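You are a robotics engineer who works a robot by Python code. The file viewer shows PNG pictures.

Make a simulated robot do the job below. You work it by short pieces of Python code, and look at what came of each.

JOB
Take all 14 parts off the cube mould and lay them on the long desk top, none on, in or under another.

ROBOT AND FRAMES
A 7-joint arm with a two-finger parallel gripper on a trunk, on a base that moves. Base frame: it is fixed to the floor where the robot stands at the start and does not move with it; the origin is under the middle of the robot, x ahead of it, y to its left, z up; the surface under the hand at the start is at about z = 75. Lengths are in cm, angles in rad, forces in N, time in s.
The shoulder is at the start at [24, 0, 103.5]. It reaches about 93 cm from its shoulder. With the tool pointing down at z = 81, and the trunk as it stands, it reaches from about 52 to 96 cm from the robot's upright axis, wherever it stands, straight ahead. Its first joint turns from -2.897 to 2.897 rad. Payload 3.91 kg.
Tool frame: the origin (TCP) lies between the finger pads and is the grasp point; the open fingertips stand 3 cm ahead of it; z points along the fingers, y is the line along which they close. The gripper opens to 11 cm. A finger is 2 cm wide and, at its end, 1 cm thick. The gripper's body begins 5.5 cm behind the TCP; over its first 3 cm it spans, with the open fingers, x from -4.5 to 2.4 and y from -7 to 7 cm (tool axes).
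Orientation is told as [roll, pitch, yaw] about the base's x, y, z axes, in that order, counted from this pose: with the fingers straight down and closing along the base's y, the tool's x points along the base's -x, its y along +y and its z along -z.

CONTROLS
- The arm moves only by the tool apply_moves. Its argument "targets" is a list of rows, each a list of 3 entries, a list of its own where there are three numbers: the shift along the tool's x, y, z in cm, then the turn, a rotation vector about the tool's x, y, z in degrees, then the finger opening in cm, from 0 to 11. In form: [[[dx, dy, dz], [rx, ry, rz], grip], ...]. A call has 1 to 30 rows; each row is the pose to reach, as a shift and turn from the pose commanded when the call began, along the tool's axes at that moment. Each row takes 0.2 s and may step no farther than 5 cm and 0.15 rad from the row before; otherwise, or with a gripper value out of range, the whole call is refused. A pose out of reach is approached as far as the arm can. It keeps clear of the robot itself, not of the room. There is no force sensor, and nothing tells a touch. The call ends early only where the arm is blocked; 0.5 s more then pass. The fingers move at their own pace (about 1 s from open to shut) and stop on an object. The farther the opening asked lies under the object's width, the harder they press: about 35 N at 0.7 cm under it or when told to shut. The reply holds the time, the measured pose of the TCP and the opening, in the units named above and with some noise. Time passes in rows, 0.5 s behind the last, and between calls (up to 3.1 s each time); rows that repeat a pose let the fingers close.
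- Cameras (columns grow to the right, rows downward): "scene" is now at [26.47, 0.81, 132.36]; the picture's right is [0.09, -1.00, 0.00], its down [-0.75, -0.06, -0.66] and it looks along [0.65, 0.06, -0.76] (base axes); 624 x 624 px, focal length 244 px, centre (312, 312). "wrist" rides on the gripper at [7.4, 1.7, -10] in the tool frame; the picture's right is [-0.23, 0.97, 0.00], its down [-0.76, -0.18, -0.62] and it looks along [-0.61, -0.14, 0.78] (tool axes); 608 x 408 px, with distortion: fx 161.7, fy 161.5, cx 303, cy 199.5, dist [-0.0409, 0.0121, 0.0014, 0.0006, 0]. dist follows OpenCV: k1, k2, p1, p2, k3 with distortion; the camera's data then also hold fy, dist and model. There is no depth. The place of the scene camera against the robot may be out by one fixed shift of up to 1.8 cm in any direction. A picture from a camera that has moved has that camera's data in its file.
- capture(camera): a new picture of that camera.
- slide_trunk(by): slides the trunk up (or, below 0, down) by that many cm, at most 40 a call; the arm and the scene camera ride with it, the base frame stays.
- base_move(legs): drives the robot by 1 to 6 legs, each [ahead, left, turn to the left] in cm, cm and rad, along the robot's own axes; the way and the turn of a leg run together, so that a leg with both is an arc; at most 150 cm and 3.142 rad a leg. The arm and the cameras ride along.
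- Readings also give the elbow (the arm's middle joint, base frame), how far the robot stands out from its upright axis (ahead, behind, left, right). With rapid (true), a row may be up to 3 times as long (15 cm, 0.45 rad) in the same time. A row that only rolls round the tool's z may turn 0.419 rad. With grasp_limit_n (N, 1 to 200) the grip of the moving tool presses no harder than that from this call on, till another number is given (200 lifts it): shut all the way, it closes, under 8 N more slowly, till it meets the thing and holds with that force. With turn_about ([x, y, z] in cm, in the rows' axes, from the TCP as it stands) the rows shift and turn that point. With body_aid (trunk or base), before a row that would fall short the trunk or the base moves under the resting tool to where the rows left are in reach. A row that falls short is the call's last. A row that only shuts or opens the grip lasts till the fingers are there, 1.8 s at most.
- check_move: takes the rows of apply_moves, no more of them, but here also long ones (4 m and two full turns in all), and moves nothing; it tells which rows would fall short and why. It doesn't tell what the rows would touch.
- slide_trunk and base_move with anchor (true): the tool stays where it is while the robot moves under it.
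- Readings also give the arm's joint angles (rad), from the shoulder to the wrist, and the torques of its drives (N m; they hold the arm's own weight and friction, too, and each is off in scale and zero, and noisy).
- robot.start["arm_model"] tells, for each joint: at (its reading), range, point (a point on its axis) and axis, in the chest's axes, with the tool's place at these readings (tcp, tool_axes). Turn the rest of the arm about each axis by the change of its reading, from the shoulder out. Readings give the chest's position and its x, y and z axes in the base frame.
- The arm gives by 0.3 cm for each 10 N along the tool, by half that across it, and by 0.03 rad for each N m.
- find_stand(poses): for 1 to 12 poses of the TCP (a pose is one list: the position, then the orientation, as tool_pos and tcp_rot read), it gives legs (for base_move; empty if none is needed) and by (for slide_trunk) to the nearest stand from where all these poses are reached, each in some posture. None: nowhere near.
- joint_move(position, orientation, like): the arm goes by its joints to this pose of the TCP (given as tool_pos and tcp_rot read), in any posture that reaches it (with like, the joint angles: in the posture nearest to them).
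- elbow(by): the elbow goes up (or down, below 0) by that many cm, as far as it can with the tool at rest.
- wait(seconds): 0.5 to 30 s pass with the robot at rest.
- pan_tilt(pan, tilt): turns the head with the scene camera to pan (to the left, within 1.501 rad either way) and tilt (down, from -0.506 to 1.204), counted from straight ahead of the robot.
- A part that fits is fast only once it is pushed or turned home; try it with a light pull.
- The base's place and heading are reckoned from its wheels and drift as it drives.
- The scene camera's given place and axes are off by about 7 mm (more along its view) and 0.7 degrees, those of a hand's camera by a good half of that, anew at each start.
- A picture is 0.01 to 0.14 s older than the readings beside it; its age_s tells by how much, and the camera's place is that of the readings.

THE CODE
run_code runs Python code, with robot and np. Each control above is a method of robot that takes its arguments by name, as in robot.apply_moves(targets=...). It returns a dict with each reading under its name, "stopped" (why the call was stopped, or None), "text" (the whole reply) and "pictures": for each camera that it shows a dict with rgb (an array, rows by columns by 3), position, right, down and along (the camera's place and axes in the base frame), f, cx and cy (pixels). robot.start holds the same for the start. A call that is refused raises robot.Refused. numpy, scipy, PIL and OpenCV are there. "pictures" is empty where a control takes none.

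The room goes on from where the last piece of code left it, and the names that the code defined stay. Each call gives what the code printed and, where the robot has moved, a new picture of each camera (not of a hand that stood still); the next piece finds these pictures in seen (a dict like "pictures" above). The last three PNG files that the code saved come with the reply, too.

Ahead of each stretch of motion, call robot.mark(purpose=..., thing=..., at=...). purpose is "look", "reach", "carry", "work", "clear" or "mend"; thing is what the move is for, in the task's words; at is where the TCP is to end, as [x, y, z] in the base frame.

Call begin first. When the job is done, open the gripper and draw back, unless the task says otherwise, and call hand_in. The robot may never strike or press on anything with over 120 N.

Request:
begin()

```text
The code runs in /workdir/runs/start0.
t: 0.0
tool_pos: [54.81, -9.33, 113.07]
tcp_rot: [0.0, 0.002, 0.001]
width: 11.01
joint angles: [-0.789, 1.871, 0.864, 2.03, 0.932, 2.011, 1.644]
joint torques: [0.81, 17.85, -3.78, -2.8, 0.08, 0.13, -0.07]
elbow: [49.72, 22.1, 116.24]
trunk travel left (down, up): [-55.0, 13.2]
robot x, y, heading: [-0.13, -0.06, 0.0]
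stands out: [59.6, 34.0, 34.0, 34.0]
chest position: [14.08, 0.03, 103.45]
chest axes: [[1.0, 0.0, 0.0], [0.0, 1.0, 0.0], [0.0, 0.0, 1.0]]
head pan, tilt: [0.086, 0.855]
at 0 s; pictures: scene, wrist
```

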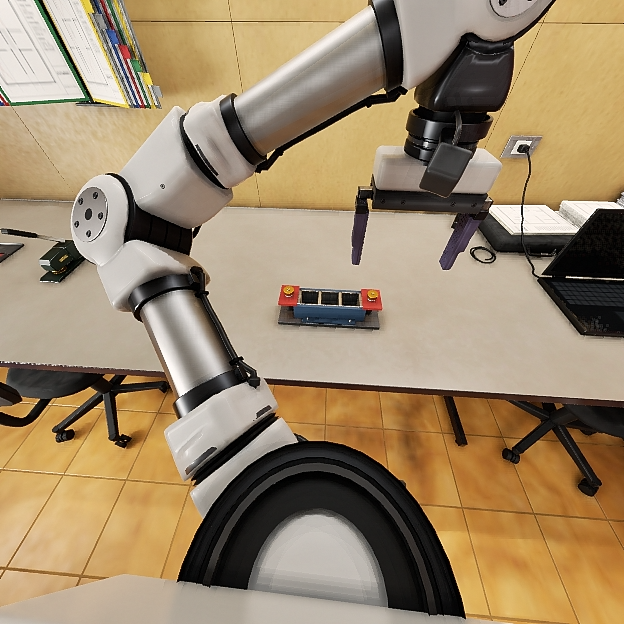

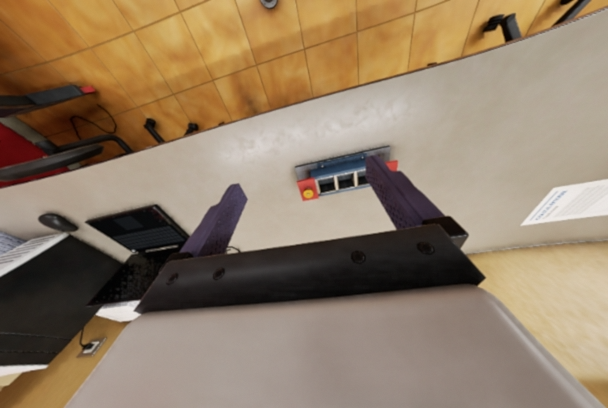

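```python
import cv2, os
from PIL import Image
print(robot.start.keys())
print(robot.start['text'])
print(robot.start['arm_model'])
P=robot.start['pictures']
for k,v in P.items(): print(k,{a:b for a,b in v.items() if a!='rgb'})
def crop(p,x0,y0,x1,y1,s,name):
    im=p['rgb'] if isinstance(p,dict) else p
    c=cv2.resize(np.ascontiguousarray(im[y0:y1,x0:x1]),None,fx=s,fy=s,interpolation=cv2.INTER_CUBIC)
    Image.fromarray(c).save(name)
crop(P['scene'],265,270,395,345,8,'a.png')
crop(P['wrist'],280,130,410,215,8,'b.png')
```

```text
dict_keys(['stopped', 'text', 't', 'tool_pos', 'tcp_rot', 'width', 'joint angles', 'joint torques', 'elbow', 'trunk travel left (down, up)', 'robot x, y, heading', 'stands out', 'chest position', 'chest axes', 'head pan, tilt', 'pictures', 'arm_model'])
t: 0.0
tool_pos: [54.81, -9.33, 113.07]
tcp_rot: [0.0, 0.002, 0.001]
width: 11.01
joint angles: [-0.789, 1.871, 0.864, 2.03, 0.932, 2.011, 1.644]
joint torques: [0.81, 17.85, -3.78, -2.8, 0.08, 0.13, -0.07]
elbow: [49.72, 22.1, 116.24]
trunk travel left (down, up): [-55.0, 13.2]
robot x, y, heading: [-0.13, -0.06, 0.0]
stands out: [59.6, 34.0, 34.0, 34.0]
chest position: [14.08, 0.03, 103.45]
chest axes: [[1.0, 0.0, 0.0], [0.0, 1.0, 0.0], [0.0, 0.0, 1.0]]
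head pan, tilt: [0.086, 0.855]
{'at': [-0.78976, 1.87064, 0.86446, 2.02964, 0.93235, 2.00992, 1.6434], 'range': [[-2.86234, 2.86234], [-1.15192, 2.16421], [-2.56563, 2.56563], [0.03491, 2.56563], [-2.86234, 2.86234], [-2.00713, 2.00713], [-3.00197, 3.00197]], 'point': [[10.0, 0.0, 10.0], [10.0, 0.0, 0.0], [17.26, 7.33, 3.19], [35.64, 22.06, 12.82], [39.16, 12.75, 19.62], [40.77, -9.35, 30.03], [40.77, -9.35, 23.03]], 'axis': [[0.0, 0.0, -1.0], [0.7102, -0.704, 0.0], [0.6726, 0.6785, 0.2953], [0.6191, -0.2974, -0.7268], [0.0656, -0.9027, 0.4252], [0.9974, 0.0724, 0.0], [0.0, 0.0, -1.0]], 'slides': [False, False, False, False, False, False, False], 'tcp': [40.77, -9.34, 9.53], 'tool_axes': [[-1.0, 0.0, 0.0], [0.0, 1.0, 0.0], [0.0, 0.0, -1.0]]}
scene {'position': array([ 26.47,   0.81, 132.36]), 'right': array([ 0.0857, -0.9963,  0.    ]), 'down': array([-0.7523, -0.0647, -0.6556]), 'along': array([ 0.6532,  0.0562, -0.7551]), 'f': 243.6, 'cx': 312.0, 'cy': 312.0, 'age_s': 0.03}
wrist {'position': array([ 47.47,  -7.64, 122.95]), 'right': array([ 0.2272,  0.9738, -0.0015]), 'down': array([ 0.7623, -0.1768,  0.6226]), 'along': array([ 0.6061, -0.1425, -0.7826]), 'f': 161.7, 'cx': 303.0, 'cy': 199.5, 'fy': 161.5, 'dist': array([-0.0409,  0.0121,  0.0014,  0.0006,  0.    ]), 'model': 'radial', 'age_s': 0.018}
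at 0 s; pictures: a.png, b.png
```

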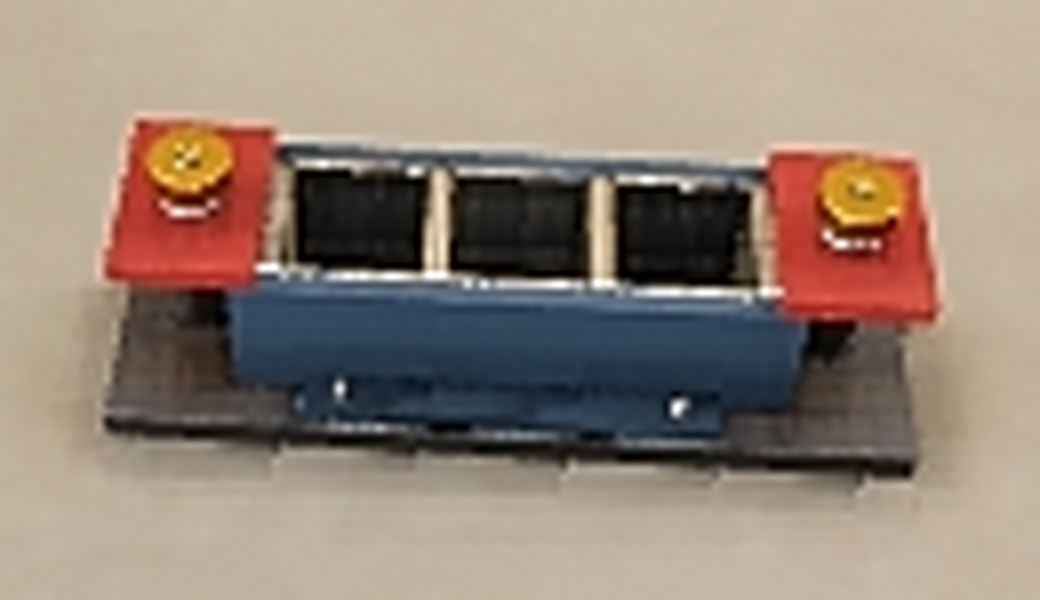

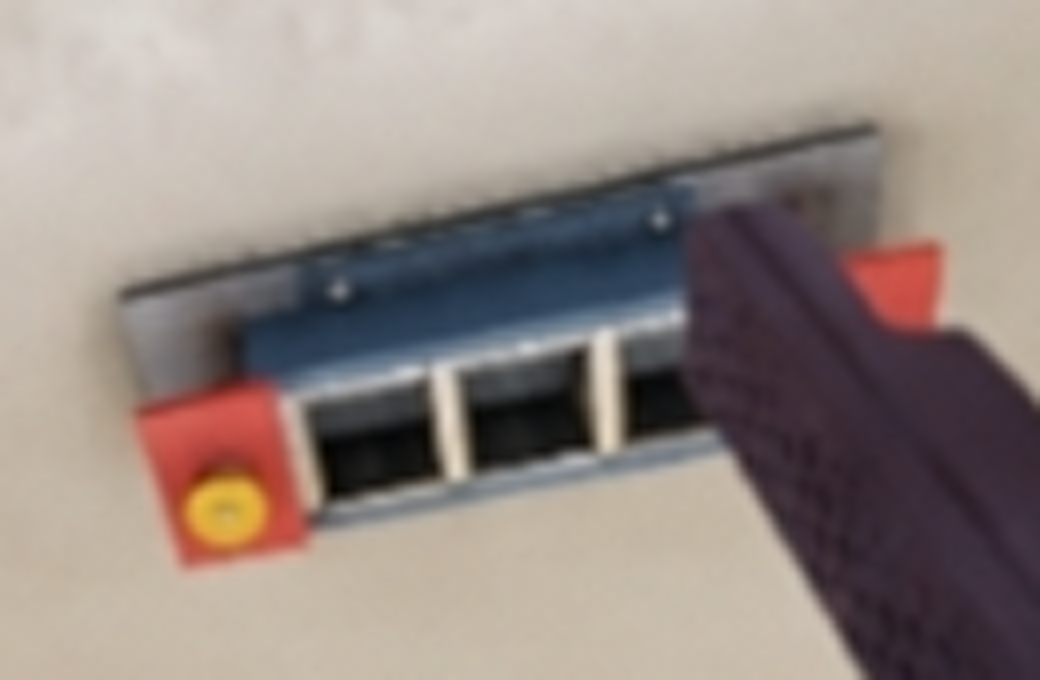

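```python
from scipy.spatial.transform import Rotation as Rot
def ray(p,u,v):
    if 'dist' in p:
        K=np.array([[p['f'],0,p['cx']],[0,p['fy'],p['cy']],[0,0,1.]])
        xy=cv2.undistortPointsIter(np.array([[[u,v]]],float),K,np.array(p['dist'],float),None,None,(3,50,1e-9))[0,0]
    else: xy=np.array([(u-p['cx'])/p['f'],(v-p['cy'])/p['f']])
    d=np.array(p['along'])+xy[0]*np.array(p['right'])+xy[1]*np.array(p['down'])
    return np.array(p['position'],float),d/np.linalg.norm(d)
def onz(p,u,v,z):
    o,d=ray(p,u,v); return o+d*(z-o[2])/d[2]
def proj(p,X):
    X=np.atleast_2d(X)-np.array(p['position'])
    x=X@np.array(p['right']);y=X@np.array(p['down']);z=X@np.array(p['along'])
    x=x/z;y=y/z
    if 'dist' in p:
        k1,k2,p1,p2,k3=p['dist'];r2=x*x+y*y;g=1+k1*r2+k2*r2*r2+k3*r2**3
        x,y=x*g+2*p1*x*y+p2*(r2+2*x*x),y*g+p1*(r2+2*y*y)+2*p2*x*y
    return np.stack([p['cx']+p['f']*x,p['cy']+p.get('fy',p['f'])*y],1)
def tri(obs):
    A=np.zeros((3,3));b=np.zeros(3);R=[]
    for p,u,v in obs:
        o,d=ray(p,u,v);M=np.eye(3)-np.outer(d,d);A+=M;b+=M@o;R.append((o,M))
    X=np.linalg.solve(A,b)
    return X.round(2),[round(float(np.linalg.norm(M@(X-o))),2) for o,M in R]
def snap(cam,n=6):
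    ps=[robot.capture(camera=cam)['pictures'][cam] for i in range(n)]
    p=dict(ps[0]);p['rgb']=np.mean([q['rgb'].astype(float) for q in ps],0).round().astype(np.uint8)
    for k in['position','right','down','along']:p[k]=np.mean([q[k] for q in ps],0)
    return p
S0=snap('scene');W0=snap('wrist')
crop(S0,265,270,395,345,8,'a.png');crop(W0,280,130,410,215,8,'b.png')
def c2p(x,y,x0,y0,s): return x0+(x+.5)/s-.5,y0+(y+.5)/s-.5
s=lambda x,y:(S0,*c2p(x,y,265,270,8));w=lambda x,y:(W0,*c2p(x,y,280,130,8))
print('nutR',tri([s(860,190),w(228,512)]))
print('base front R',tri([s(915,462),w(120,300)]))
print('base front L',tri([s(107,420),w(878,130)]))
print('red front R',tri([s(940,315),w(137,413)]))
print('red front L',tri([s(105,272),w(942,245)]))
print('red back R',tri([s(918,158),w(183,568)]))
print('pin',tri([s(680,405),w(340,290)]),tri([s(340,388),w(660,218)]))
for uv in [(0,362),(300,381),(620,403),(240,207),(0,199),(480,215)]:print(uv,onz(S0,*uv,75))
```

```text
nutR (array([ 75.3 , -12.08,  85.04]), [0.58, 0.58])
base front R (array([ 69.8 , -15.04,  77.32]), [0.56, 0.56])
base front L (array([70.69, 14.43, 74.96]), [0.63, 0.63])
red front R (array([ 71.23, -14.63,  83.53]), [0.46, 0.46])
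red front L (array([72.62, 14.27, 81.03]), [0.59, 0.59])
red back R (array([ 78.27, -14.52,  83.98]), [0.54, 0.54])
pin (array([71.19, -6.67, 77.76]), [0.56, 0.56]) (array([71.51,  5.69, 76.83]), [0.61, 0.61])
(0, 362) [51.55178964 85.84885234 75.        ]
(300, 381) [53.04586423  6.11144121 75.        ]
(620, 403) [ 54.03267575 -69.60796487  75.        ]
(240, 207) [142.05305839  46.76474239  75.        ]
(0, 199) [139.97444975 174.07434829  75.        ]
(480, 215) [143.95049608 -69.44859295  75.        ]
at 0 s; pictures: a.png, b.png
```

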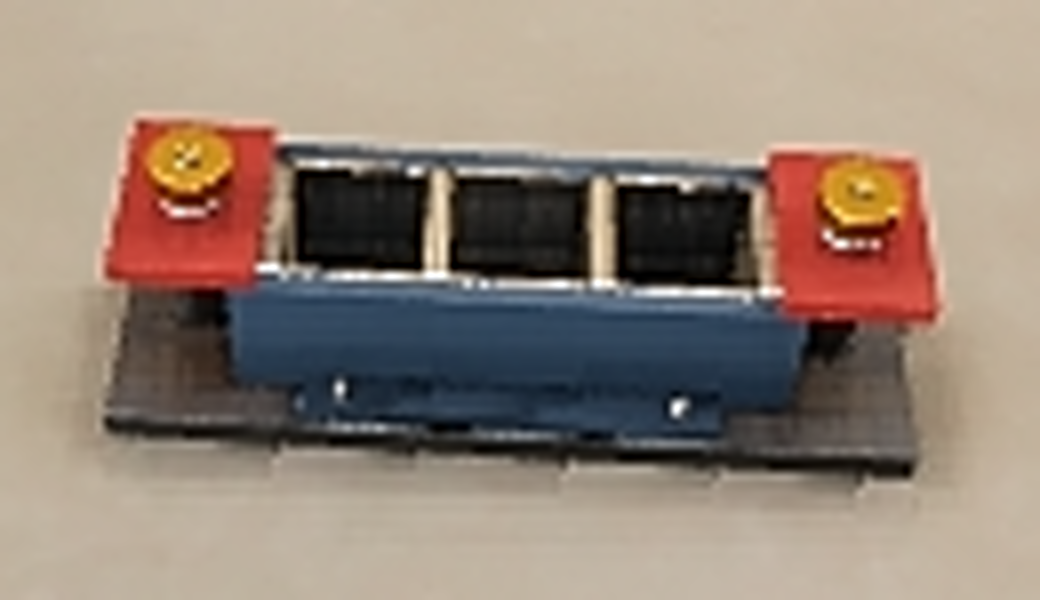

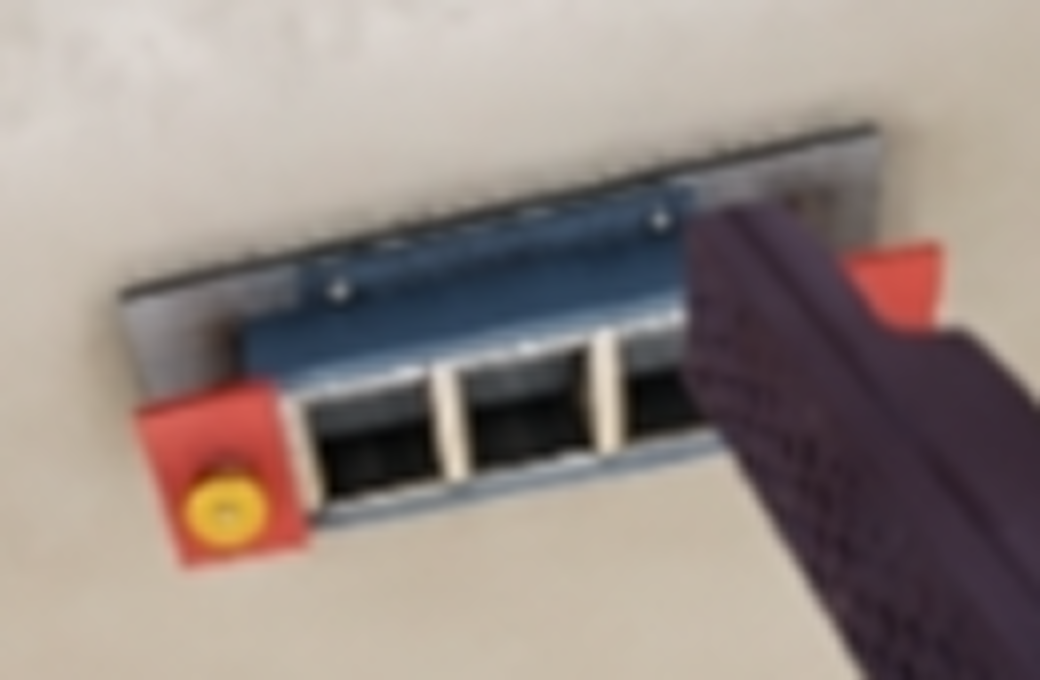

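```python
R0=np.diag([-1.,1,-1])
def RM(e): return Rot.from_euler('xyz',e).as_matrix()@R0
def EU(R): return Rot.from_matrix(R@R0).as_euler('xyz')
class C: pass
cmd=C();cmd.p=np.array([54.83,-9.32,113.03]);cmd.e=np.zeros(3);cmd.g=11.
last=robot.start
def show(r):
    print('t',r['t'],'pos',r['tool_pos'],'rot',r['tcp_rot'],'w',r['width'],'stop',r['stopped'],'| cmd',cmd.p.round(2),cmd.e.round(3),cmd.g)
    print('   q',r['joint angles'],'tau',r['joint torques'],'chest',r['chest position'])
def rows_of(poses):
    Rc=RM(cmd.e);rows=[];prev=np.zeros(3)
    for p,e,g in poses:
        rv=Rot.from_matrix(Rc.T@RM(e)).as_rotvec();n=np.linalg.norm(rv)
        if n>1e-6:
            alts=[rv*(n+k*2*np.pi)/n for k in(-1,0,1)];rv=min(alts,key=lambda a:np.linalg.norm(a-prev))
        prev=rv
        rows.append([[float(a) for a in Rc.T@(np.array(p)-cmd.p)],[float(a) for a in np.degrees(rv)],float(np.clip(g,0,11))])
    return rows
def send(poses,quiet=False,**kw):
    global last
    for i in range(0,len(poses),30):
        ch=poses[i:i+30]
        r=robot.apply_moves(targets=rows_of(ch),**kw);last=r
        cmd.p=np.array(ch[-1][0],float);cmd.e=np.array(ch[-1][1],float);cmd.g=ch[-1][2]
        if r['stopped']:
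            print(r['text']);show(r);raise RuntimeError('stopped')
    if not quiet: show(r)
    return r
def path(wps,v=4.0,w=0.14,blend=2.5,start=None,ease=True):
    # wps: (pos, euler or None, grip or None[, step cm]); corners rounded, ends eased
    p,e,g=start if start else (cmd.p,cmd.e,cmd.g)
    K=[np.r_[p,e,g]];T=[0.]
    for wp in wps:
        a=K[-1];b=np.r_[wp[0],a[3:6] if wp[1] is None else wp[1],a[6] if wp[2] is None else wp[2]]
        vv=wp[3] if len(wp)>3 else v
        ang=max(Rot.from_matrix(RM(a[3:6]).T@RM(b[3:6])).magnitude(),np.linalg.norm(b[3:6]-a[3:6]))
        K.append(b);T.append(T[-1]+max(np.linalg.norm(b[:3]-a[:3])/vv,ang/w,1e-3))
    K=np.array(K);T=np.array(T)
    h=0.8 if ease else 0.0
    n=int(np.ceil(T[-1]+h));ts=np.linspace(-h/2,T[-1]+h/2,n+1)[1:]
    out=[]
    for t in ts:
        tt=t+np.linspace(-h/2,h/2,9)
        x=np.array([np.interp(tt,T,K[:,j]).mean() for j in range(7)])
        out.append((x[:3],x[3:6],float(x[6])))
    out[-1]=(K[-1,:3],K[-1,3:6],float(K[-1,6]))
    return out
def go(*wps,v=4.0,w=0.14,**kw): return send(path(wps,v,w),**kw)
def grip(g,**kw): return send([(cmd.p,cmd.e,g)],**kw)
robot.mark(purpose='reach',thing='right nut',at=[75.2,-12,86])
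go(([69,-7,97],[0,0,0],11))
W1=snap('wrist',3);S1=snap('scene',3)
crop(W1,200,60,500,260,4,'a.png')
```

```text
t 1.9 pos [68.89, -6.96, 97.11] rot [0.0, 0.004, 0.001] w 11.01 stop None | cmd [69. -7. 97.] [0. 0. 0.] 11.0
   q [-0.827, 1.784, 1.354, 1.904, 1.295, 1.702, 2.025] tau [0.84, 21.82, -5.77, -1.25, 0.17, 0.01, -0.16] chest [14.01, 0.01, 103.55]
at 2 s; pictures: scene, wrist, a.png
```

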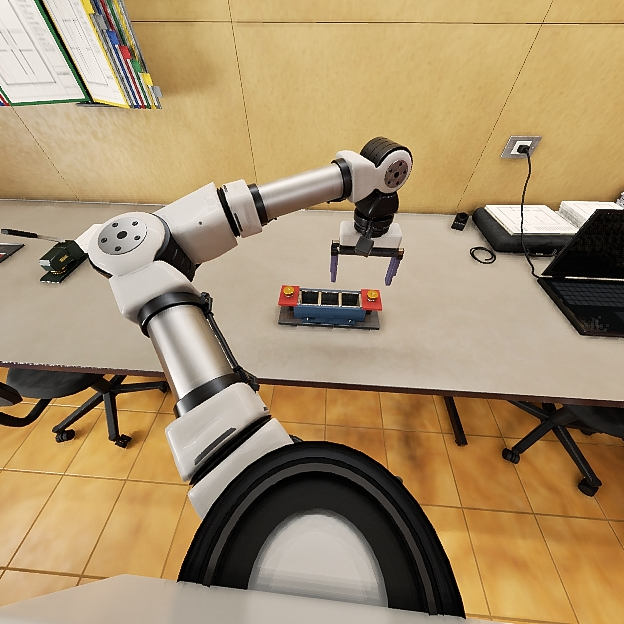

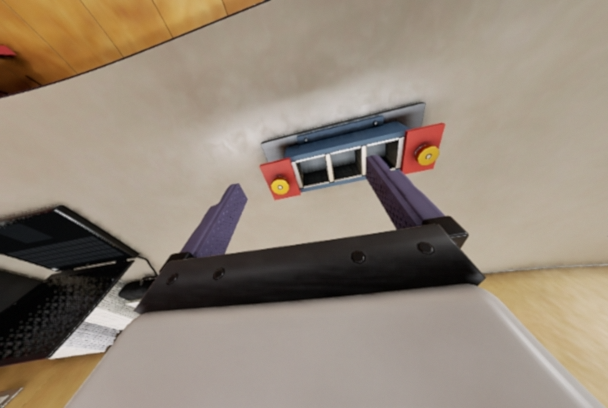

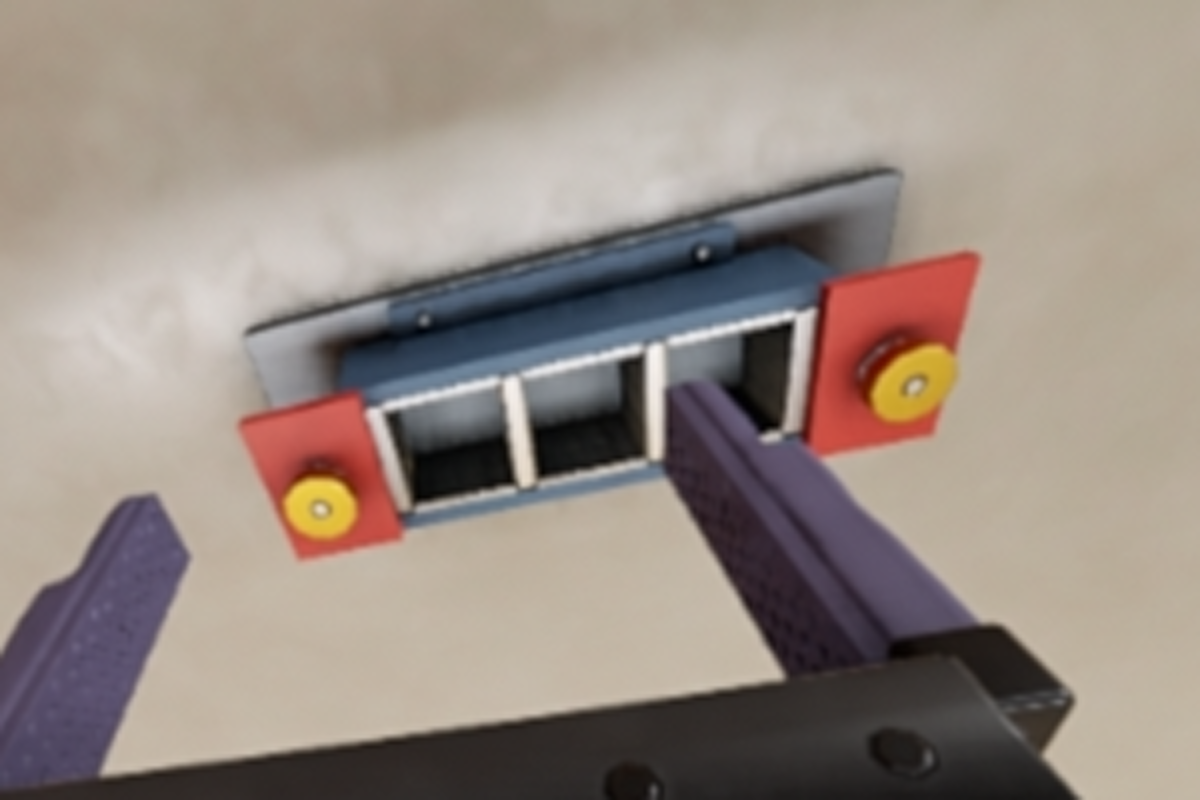

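```python
w1=lambda x,y:(W1,*c2p(x,y,200,60,4))
for n,a,b,c in [('nutR',(860,190),(228,512),(320,509)),('baseFR',(915,462),(120,300),(246,335)),('baseFL',(107,420),(878,130),(900,173)),
 ('redFR',(940,315),(137,413),(239,423)),('redFL',(105,272),(942,245),(980,255)),('redBR',(918,158),(183,568),(299,561)),('redR_BL',(768,153),(310,545),(402,538)),('pinR',(680,405),(340,290),(424,320)),('pinL',(340,388),(660,218),(702,253))]:
    print(n,'ww',tri([w(*b),w1(*c)]),'sw',tri([s(*a),w1(*c)]))
print('nutL',tri([s(187,157),w1(914,385)]))
crop(W1,255,125,365,210,10,'a.png');crop(W1,345,95,455,185,10,'b.png')
```

```text
nutR ww (array([ 75.66, -12.75,  84.31]), [0.1, 0.1]) sw (array([ 74.14, -11.59,  86.69]), [0.44, 0.44])
baseFR ww (array([ 70.43, -15.88,  75.71]), [0.04, 0.04]) sw (array([ 69.81, -14.81,  77.73]), [0.41, 0.41])
baseFL ww (array([69.76, 13.42, 76.29]), [0.21, 0.21]) sw (array([70.35, 14.46, 75.62]), [0.42, 0.42])
redFR ww (array([ 72.01, -15.4 ,  82.14]), [0.12, 0.12]) sw (array([ 71.27, -14.43,  83.88]), [0.34, 0.34])
redFL ww (array([71.56, 13.2 , 82.31]), [0.18, 0.18]) sw (array([72.32, 14.32, 81.56]), [0.38, 0.38])
redBR ww (array([ 79.52, -15.37,  82.31]), [0.16, 0.16]) sw (array([ 77.39, -13.94,  85.26]), [0.29, 0.29])
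redR_BL ww (array([ 79.52, -10.16,  82.17]), [0.07, 0.07]) sw (array([77.82, -9.17, 84.55]), [0.56, 0.56])
pinR ww (array([71.35, -7.18, 76.91]), [0.03, 0.03]) sw (array([70.97, -6.62, 78.34]), [0.51, 0.51])
pinL ww (array([71.2 ,  5.27, 76.74]), [0.1, 0.1]) sw (array([71.42,  5.73, 77.09]), [0.51, 0.51])
nutL (array([76.4 , 11.86, 83.38]), [0.46, 0.46])
at 2 s; pictures: a.png, b.png
```

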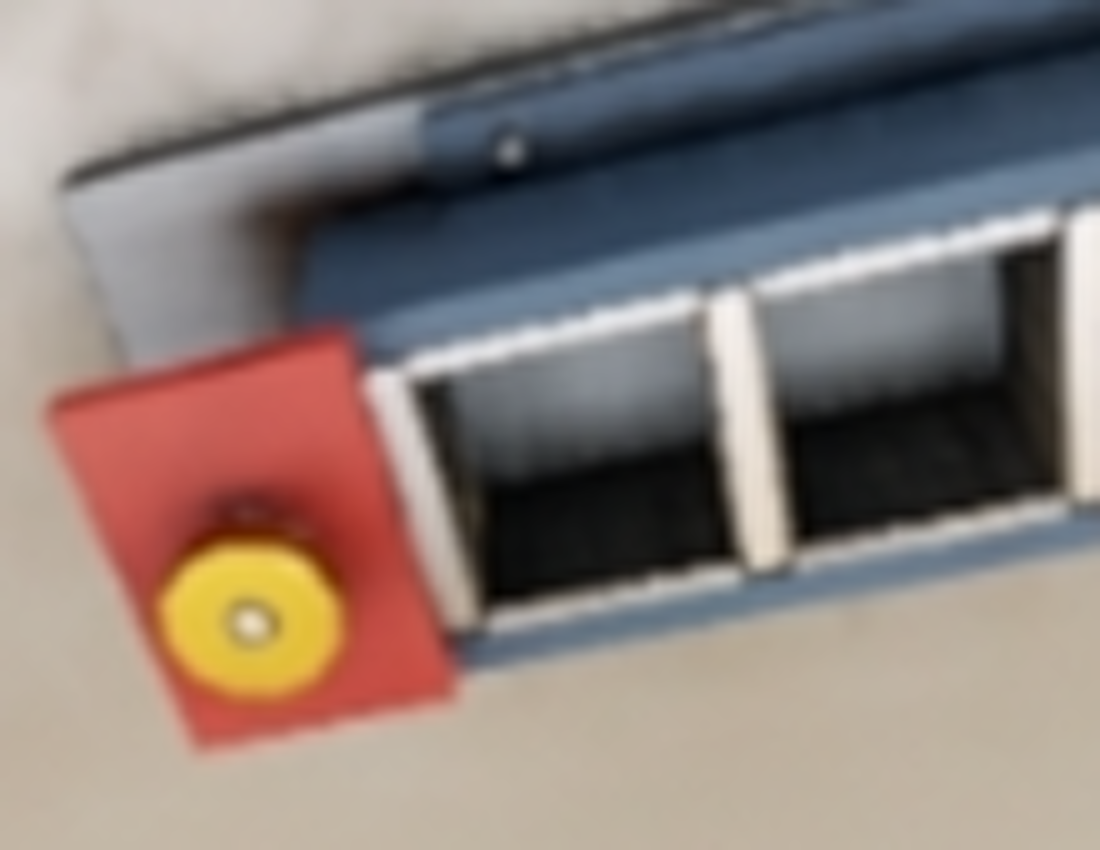

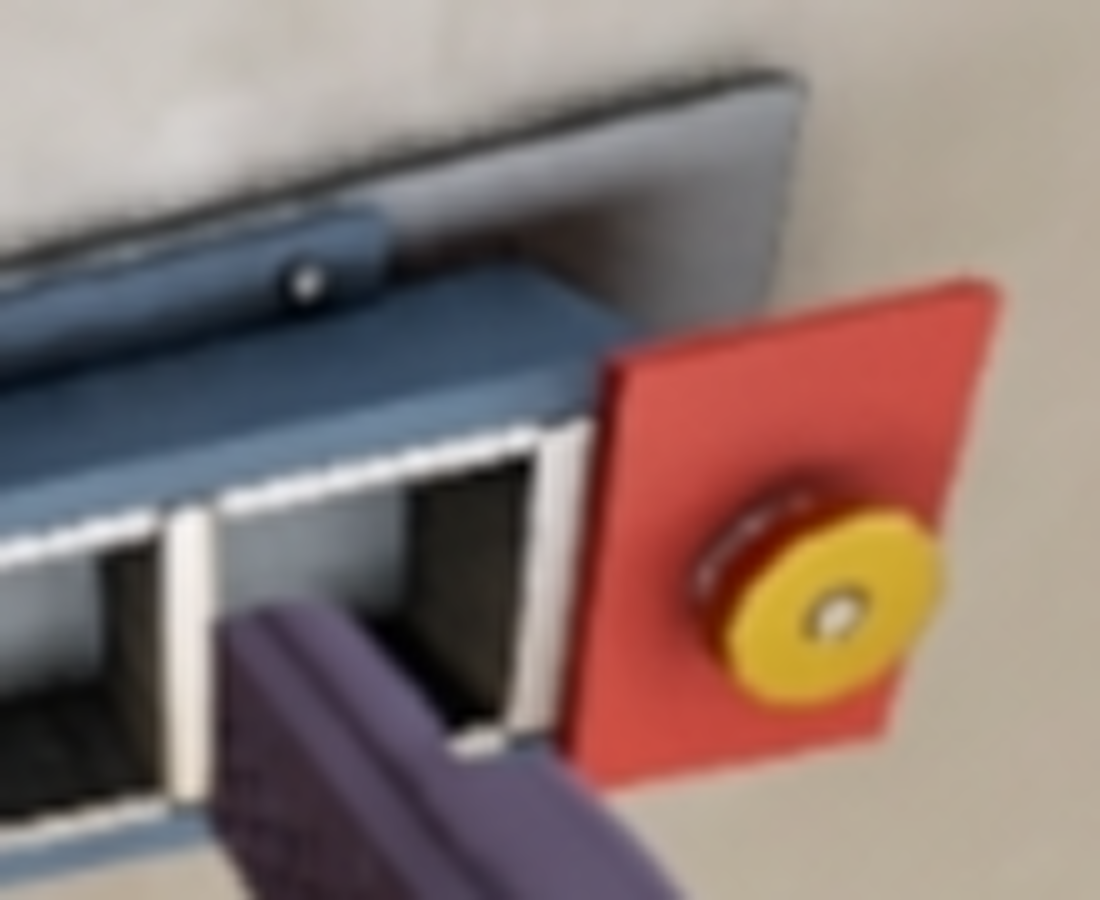

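```python
go(([75.6,-12.7,90],[0,0,-0.75],5.5))
W2=snap('wrist',3);S2=snap('scene',3)
crop(W2,220,60,520,260,4,'a.png')
print(proj(W2,[75.66,-12.75,84.31]))
```

```text
t 3.7 pos [75.61, -12.87, 89.81] rot [0.005, 0.003, -0.75] w 5.47 stop None | cmd [ 75.6 -12.7  90. ] [ 0.    0.   -0.75] 5.5
   q [-0.593, 1.665, 1.484, 1.672, 1.473, 1.651, 2.806] tau [0.59, 24.58, -5.92, -0.13, 0.15, 0.01, -0.15] chest [14.02, 0.01, 103.55]
[[303.10912275 163.99514449]]
at 4 s; pictures: scene, wrist, a.png
```

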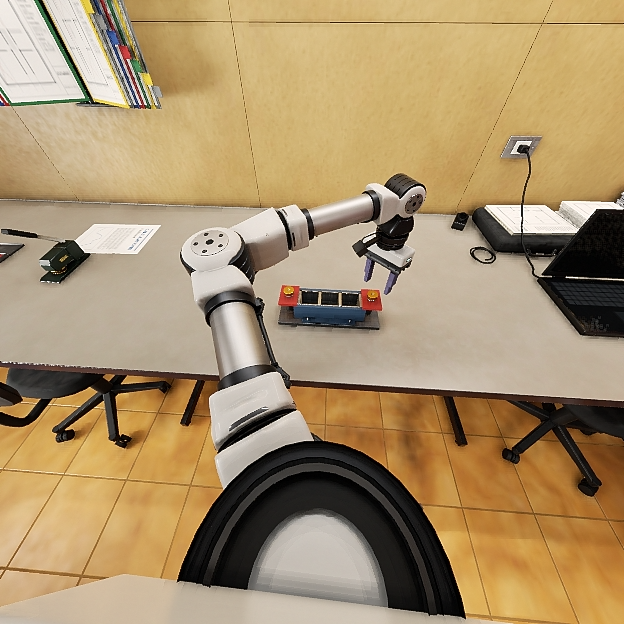

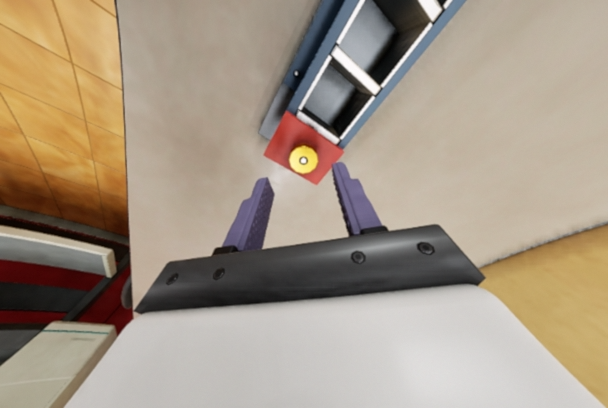

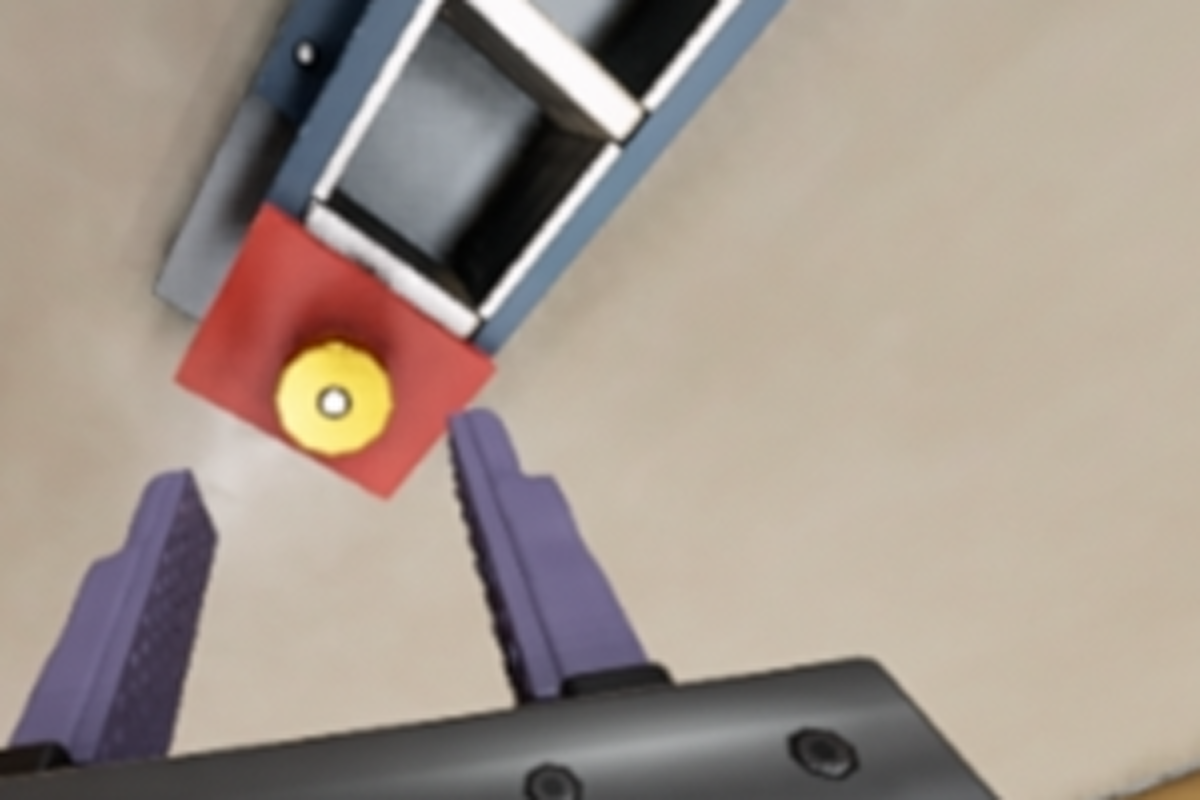

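```python
def snap(cam,n=4):
    rs=[robot.capture(camera=cam) for i in range(n)];ps=[r['pictures'][cam] for r in rs]
    p=dict(ps[0]);p['rgb']=np.mean([q['rgb'].astype(float) for q in ps],0).round().astype(np.uint8)
    for k in['position','right','down','along']:p[k]=np.mean([q[k] for q in ps],0)
    p['rs']=rs
    return p
r=robot.capture(camera='wrist');print(r.keys());print(r['text'])
for i in range(4):
    r=robot.capture(camera='wrist');print(r.get('tool_pos'),r.get('tcp_rot'),r['pictures']['wrist']['position'],r['pictures']['wrist']['along'])
Rc=RM(cmd.e)
def camR(p): return np.stack([p['right'],p['down'],p['along']],1)
print(Rc.T@(W2['position']-cmd.p),Rc.T@camR(W2))
print(R0.T@(W1['position']-[69,-7,97]),R0.T@camR(W1))
print(R0.T@(W0['position']-[54.83,-9.32,113.03]),R0.T@camR(W0))
crop(W2,245,100,365,210,9,'a.png');crop(W2,270,0,470,150,6,'b.png')
for sy in(-1,1):
  for sx in(1,-1): print(sx,sy,proj(W2,cmd.p+Rc@[sx,sy*2.75,3]))
```

```text
dict_keys(['stopped', 'text', 'taken', 'pictures'])
taken
None None [71.36 -6.51 99.85] [ 0.3498 -0.5138 -0.7834]
None None [71.36 -6.51 99.85] [ 0.3498 -0.5138 -0.7834]
None None [71.36 -6.51 99.85] [ 0.3498 -0.5138 -0.7834]
None None [71.36 -6.51 99.85] [ 0.3498 -0.5138 -0.7834]
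[ 7.32170473  1.63900576 -9.85      ] [[-0.22792665 -0.76196142 -0.60617076]
 [ 0.97372486 -0.18179525 -0.1375045 ]
 [-0.0054     -0.6215      0.7834    ]]
[  7.34   1.57 -10.11] [[-2.274e-01 -7.617e-01 -6.068e-01]
 [ 9.737e-01 -1.776e-01 -1.419e-01]
 [ 3.000e-04 -6.232e-01  7.821e-01]]
[ 7.36  1.68 -9.92] [[-0.2272 -0.7623 -0.6061]
 [ 0.9738 -0.1768 -0.1425]
 [ 0.0015 -0.6226  0.7826]]
1 -1 [[270.75628207 173.19493842]]
-1 -1 [[277.86652227 190.80825989]]
1 1 [[331.74891478 160.07478942]]
-1 1 [[334.38249499 179.61074178]]
at 4 s; pictures: a.png, b.png
```

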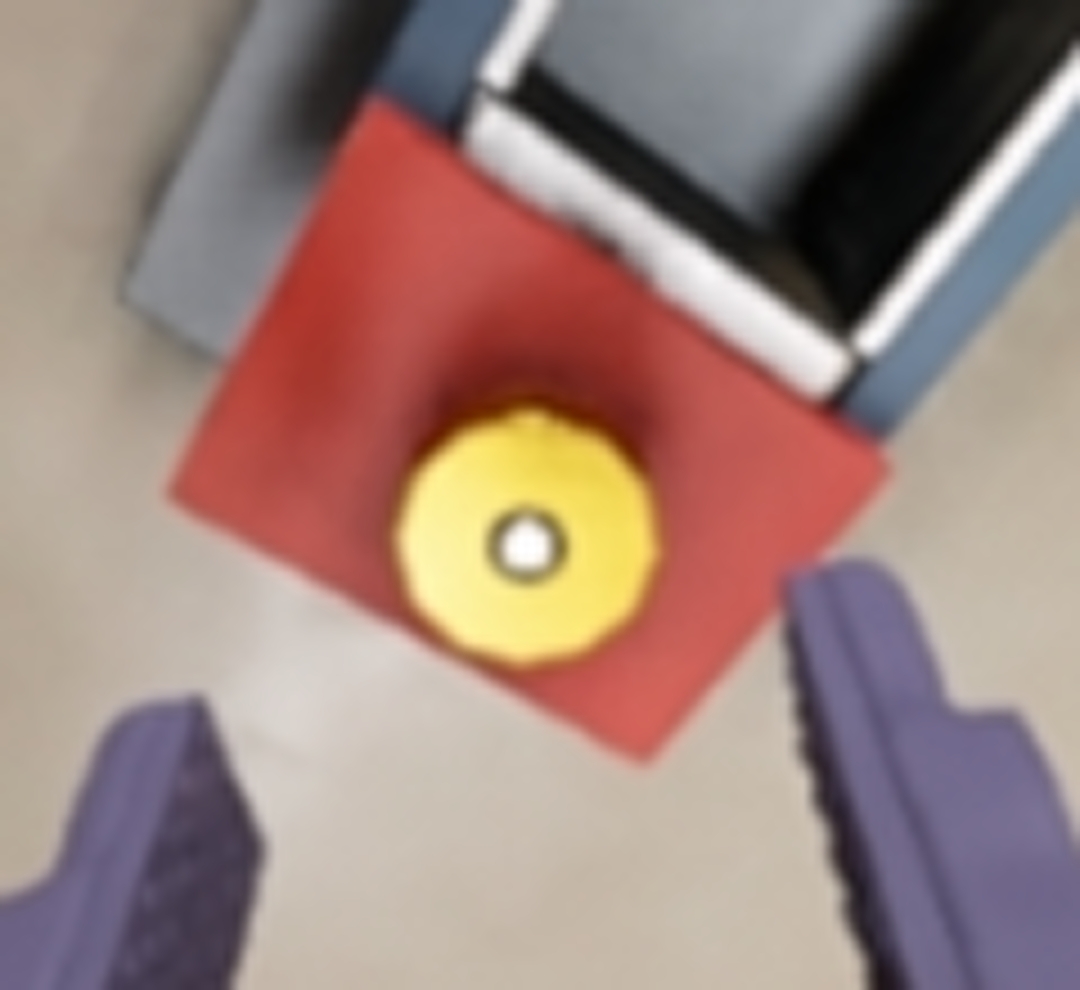

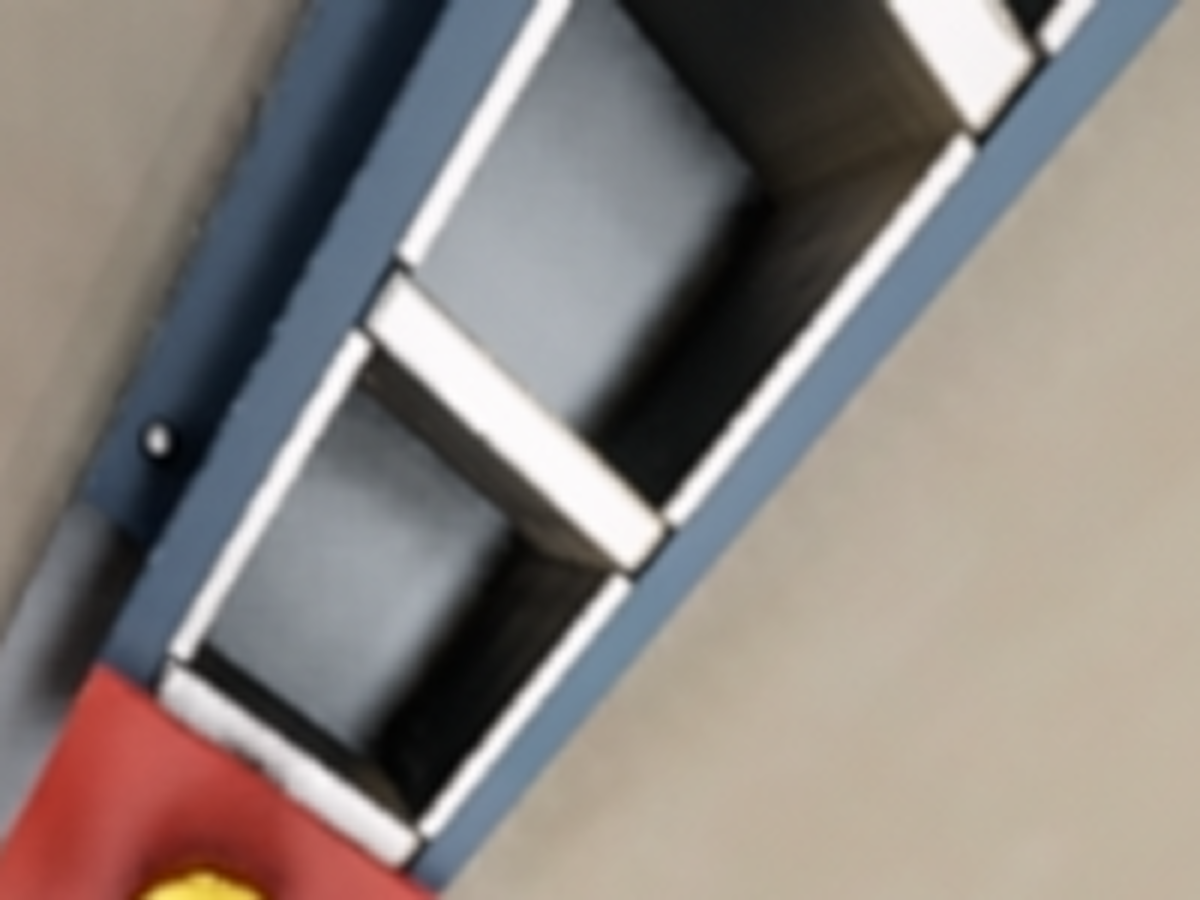

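```python
from scipy.optimize import least_squares
def mk(P,x0,y0,sc): return lambda x,y:(P,*c2p(x,y,x0,y0,sc))
w1a=mk(W1,255,125,10);w1b=mk(W1,345,95,10);w2a=mk(W2,245,100,9);w2b=mk(W2,270,0,6)
OBS={'nutR':[w(228,512),w1a(252,622),w2a(527,545)],
'rFR':[w(137,413),w1a(45,410),w2a(166,494)],'rBR':[w(183,568),w1a(197,752),w2a(645,768)],
'rBL':[w(310,545),w1a(460,697),w2a(893,466)],'rFL':[w(273,385),w1a(353,338),w2a(372,95)],
'bFR':[w(120,303),w1a(62,192),w2a(122,298)],'pinR':[w(340,290),w1a(512,150),w2b(157,440)],
'd2F':[w(443,368),w1a(727,290),w2b(383,298)],'d2B':[w(460,481),w1a(770,570),w2b(646,548)],
'd3B':[w(610,452),w1b(187,803),w2b(1005,90)],'d3F':[w(603,332),w1b(190,507)],
'bFL':[w(880,133),w1b(803,85)],'lFL':[w(943,247),w1b(1002,292)],'pinL':[w(660,218),w1b(305,283)]}
Tp=np.array([7.4,1.7,-10.]);TR=Rot.from_matrix(np.array([[-.2275,-.762,-.6064],[.9738,-.1775,-.1422],[0,-.6228,.7824]])).as_matrix()
TC=dict(position=Tp,right=TR[:,0],down=TR[:,1],along=TR[:,2],**{k:W0[k] for k in['f','fy','cx','cy','dist']})
FING=[((1,-1,5.47),w2a(200,695)),((-1,-1,5.47),w2a(265,850)),((1,1,5.47),w2a(783,578)),((1,-1,11),w1(157,495)),((-1,-1,11),w1(191,556)),((1,1,11),w1(668,388))]
def corr(p,d):
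    q=dict(p);R=camR(p);q['position']=np.array(p['position'])+R@d[:3];R=R@Rot.from_rotvec(d[3:6]).as_matrix()
    q['right'],q['down'],q['along']=R.T;return q
def bundle(OBS,verbose=True):
    names=list(OBS);X0=np.array([tri(OBS[n])[0] for n in names])
    cams=[]
    for n in names:
        for o in OBS[n]:
            if not any(o[0] is c for c in cams):cams.append(o[0])
    nc=len(cams)
    def f(x):
        d=x[:6];a,zt=x[6:8];E=x[8:8+6*nc].reshape(-1,6);X=x[8+6*nc:].reshape(-1,3);res=[]
        cc={id(c):corr(corr(c,d),e) for c,e in zip(cams,E)}
        for n,Xi in zip(names,X):
            for p,u,v in OBS[n]:res+=list((proj(cc[id(p)],Xi)[0]-[u,v])/0.4)
        tc=corr(TC,d)
        for (sx,sy,g),(p,u,v) in FING:res+=list((proj(tc,[sx*a,sy*g/2,zt])[0]-[u,v])/0.5)
        res+=list(d[:3]/0.3)+list(d[3:]/0.007)+[(a-1)/0.1,(zt-3)/0.1]+list((E/[.05,.05,.05,.002,.002,.002]).ravel())
        return np.array(res)
    r=least_squares(f,np.r_[np.zeros(6),1,3,np.zeros(6*nc),X0.ravel()],loss='soft_l1')
    X=dict(zip(names,r.x[8+6*nc:].reshape(-1,3)))
    if verbose:
        print('d',r.x[:8].round(4),'rms',np.sqrt(np.mean(r.fun**2)),'tool shift',TR@r.x[:3])
        for n in names:print(n,X[n].round(2))
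    return r.x[:6],X
D,X=bundle(OBS)
```

```text
d [ 1.1410e-01 -4.1310e-01  8.8680e-01 -7.0000e-04  5.1000e-03  5.0000e-04
  9.1310e-01  2.9542e+00] rms 0.5567239200019408 tool shift [-0.2489717   0.05867993  0.95108409]
nutR [ 75.64 -12.36  83.77]
rFR [ 72.08 -15.04  81.71]
rBR [ 79.39 -14.92  81.91]
rBL [79.22 -9.71 81.99]
rFL [71.95 -9.75 81.85]
bFR [ 70.31 -15.3   76.07]
pinR [71.07 -6.88 77.32]
d2F [72.88 -3.77 81.1 ]
d2B [78.07 -3.74 81.42]
d3B [77.96  1.92 81.44]
d3F [72.49  1.86 81.66]
bFL [69.79 13.35 76.26]
lFL [71.69 13.29 81.82]
pinL [71.02  5.21 76.9 ]
at 4 s; pictures: none, as the robot has not moved
```

```python
F0=list(FING)
for dg in(0.15,0.3):
    FING=[((a,b,g+dg),o) for (a,b,g),o in F0];d,x=bundle(OBS,False);print(dg,d.round(3),x['nutR'].round(2),x['rBR'].round(2),x['bFR'].round(2),x['bFL'].round(2))
FING=[];d,x=bundle(OBS,False);print('none',d.round(3),x['nutR'].round(2),x['rBR'].round(2),x['bFR'].round(2),x['bFL'].round(2))
FING=F0
def ortho(p,z,x0,x1,y0,y1,sc=40,name='o.png',d=None,grid=True,marks=()):
    q=corr(p,D if d is None else d) if 'dist' in p else (corr(p,DS) if 'DS' in globals() else p)
    xs=np.arange(x1,x0,-1/sc);ys=np.arange(y1,y0,-1/sc)
    G=np.stack(np.meshgrid(xs,ys,indexing='ij'),-1);G=np.concatenate([G,np.full(G.shape[:2]+(1,),z)],-1)
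    uv=proj(q,G.reshape(-1,3)).reshape(G.shape[0],G.shape[1],2).astype(np.float32)
    im=cv2.remap(p['rgb'],uv[...,0],uv[...,1],cv2.INTER_CUBIC)
    if grid:
        st=1 if sc>=30 else (2 if sc>=15 else 5)
        ov=im.copy()
        for x in np.arange(np.ceil(x0/st)*st,x1,st):
            r=int(round((x1-x)*sc));cv2.line(ov,(0,r),(im.shape[1],r),(0,255,0),1)
        for y in np.arange(np.ceil(y0/st)*st,y1,st):
            c=int(round((y1-y)*sc));cv2.line(ov,(c,0),(c,im.shape[0]),(0,255,0),1)
        im=cv2.addWeighted(im,.75,ov,.25,0)
        for x in np.arange(np.ceil(x0/st)*st,x1,st):cv2.putText(im,'%g'%x,(0,int((x1-x)*sc)+4),0,.4,(0,0,255),1)
        for y in np.arange(np.ceil(y0/st)*st,y1,st):cv2.putText(im,'%g'%y,(int((y1-y)*sc)-8,12),0,.4,(0,0,255),1)
    for m in marks:cv2.drawMarker(im,(int(round((y1-m[1])*sc)),int(round((x1-m[0])*sc))),(255,0,255),cv2.MARKER_CROSS,14,1)
    if name:Image.fromarray(im).save(name)
    return im
ortho(W2,81.4,69,82,-17,5,50,'a.png');ortho(W1,81.4,69,82,-17,16,40,'b.png');ortho(W2,83.77,72,79,-16,-9,100,'c.png')
ps=[([75.64,-12.36,85.75],[0,0,-0.85+a],3) for a in np.arange(0,5.8,0.4)]
print(robot.check_move(targets=rows_of(ps))['text'])
```

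```text
0.15 [ 0.098 -0.395  0.657 -0.001  0.007  0.001] [ 75.6  -12.3   83.93] [ 79.35 -14.86  82.06] [ 70.26 -15.23  76.22] [69.69 13.44 76.49]
0.3 [ 0.065 -0.373  0.431 -0.002  0.009  0.001] [ 75.54 -12.23  84.09] [ 79.31 -14.79  82.22] [ 70.2  -15.16  76.37] [69.59 13.52 76.73]
none [ 0.35   0.078  0.06  -0.003  0.005  0.003] [ 75.81 -12.19  84.6 ] [ 79.57 -14.77  82.76] [ 70.44 -15.13  76.88] [69.92 13.61 77.23]
every row is in reach
at 4 s; pictures: scene, wrist, a.png, b.png, c.png
```

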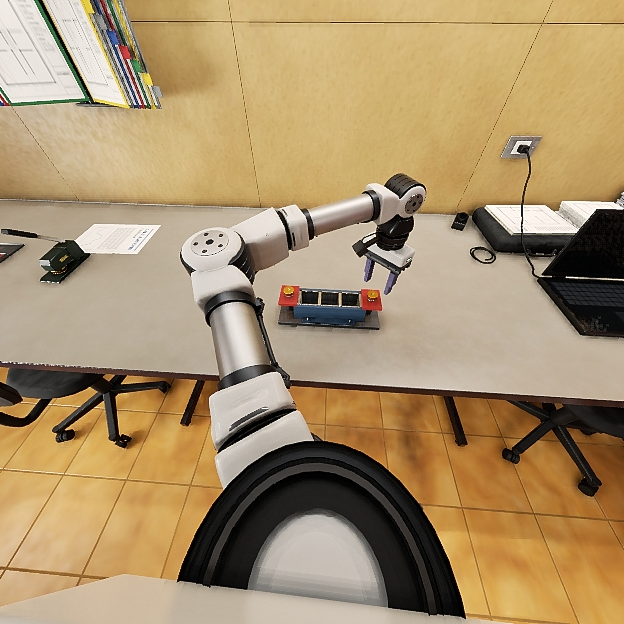

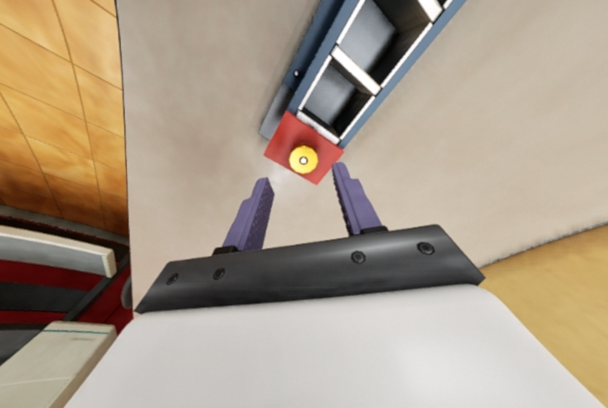

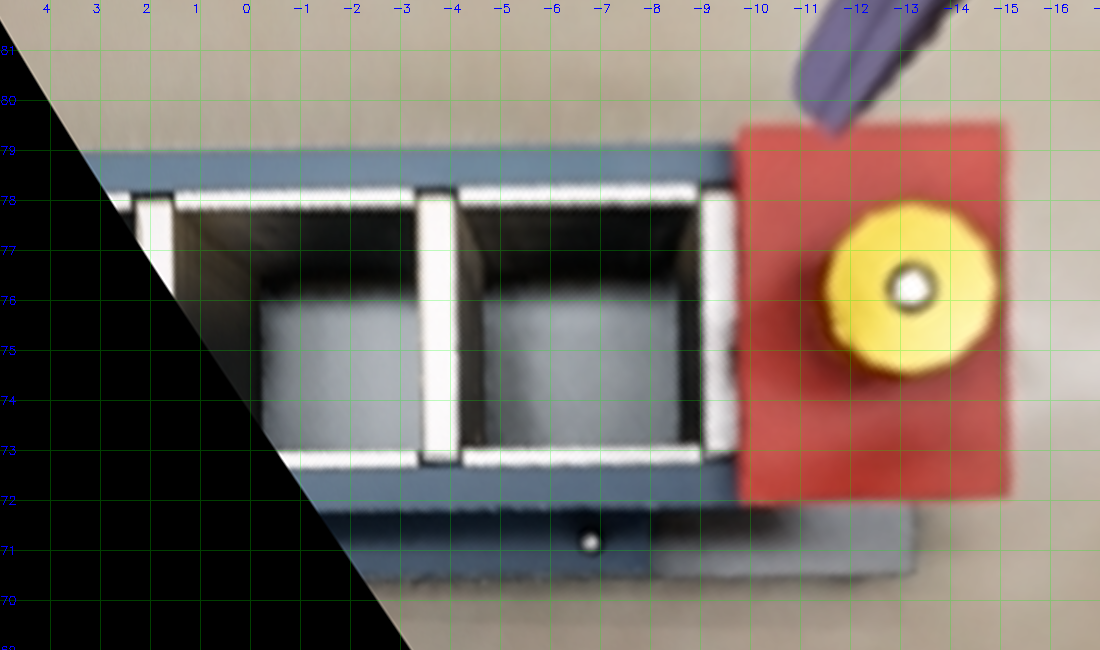

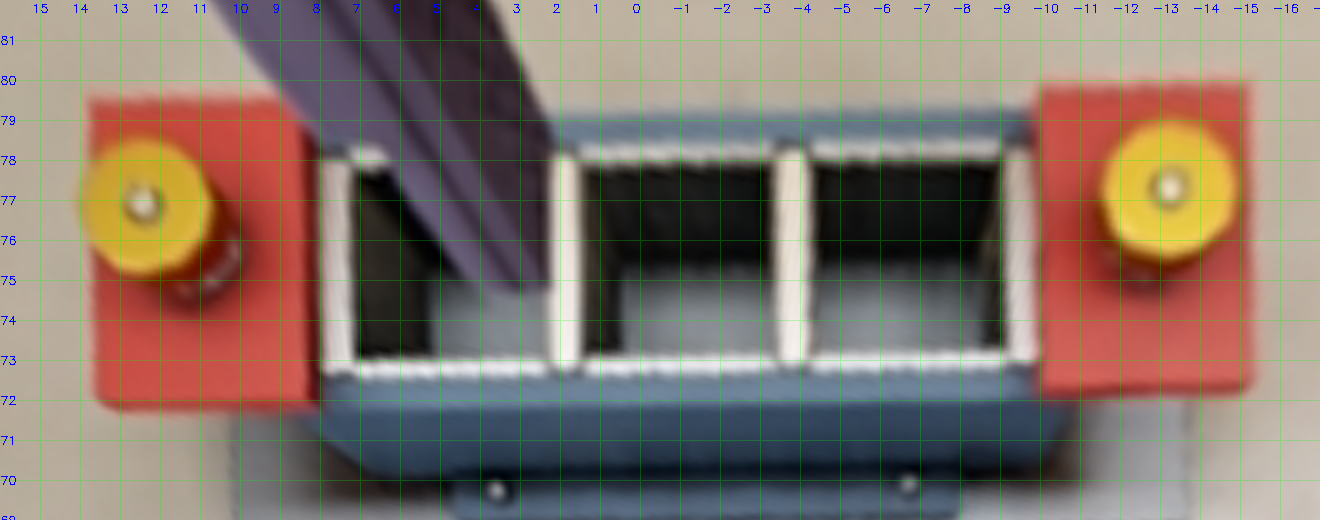

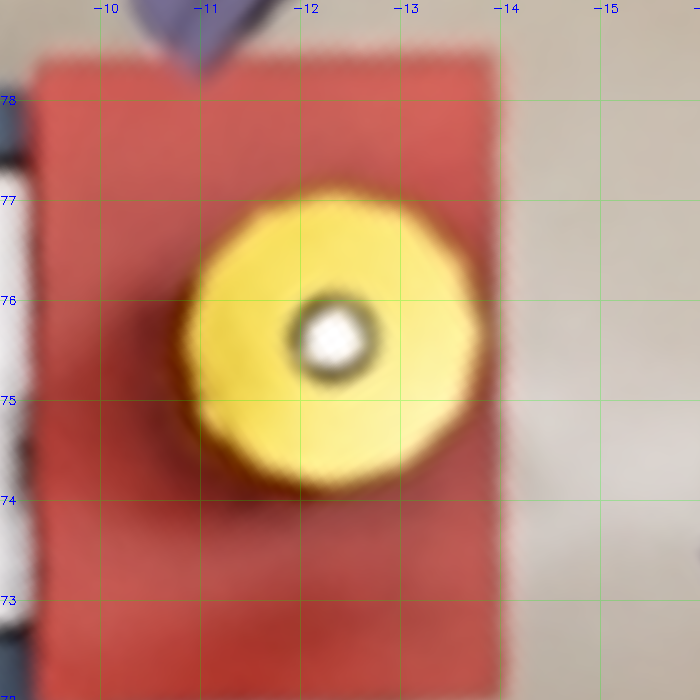

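```python
go(([75.62,-12.33,85.85],[0,0,-0.785],4.4),v=2.5)
W3=snap('wrist',3)
crop(W3,245,110,365,230,8,'a.png')
def toolpose(p):
    R=camR(p)@TR.T;return (np.array(p['position'])-R@Tp).round(2),EU(R).round(4)
print(toolpose(W3),toolpose(W2))
print(proj(corr(W3,D),X['nutR']))
_=ortho(W3,83.77,72,79,-16,-9,100,'c.png')
```

```text
t 4.8 pos [75.53, -12.39, 85.93] rot [0.0, -0.003, -0.787] w 4.36 stop None | cmd [ 75.62 -12.33  85.85] [ 0.     0.    -0.785] 4.4
   q [-0.611, 1.611, 1.538, 1.693, 1.527, 1.597, 2.847] tau [0.93, 25.13, -6.32, -0.07, 0.0, 0.18, -0.06] chest [14.02, 0.01, 103.55]
(array([ 75.55, -12.46,  85.85]), array([-0.0013, -0.0031, -0.7877])) (array([ 75.65, -12.75,  89.84]), array([ 6.000e-03,  3.000e-04, -7.504e-01]))
[[302.81542437 184.80016684]]
at 5 s; pictures: scene, wrist, a.png, c.png
```

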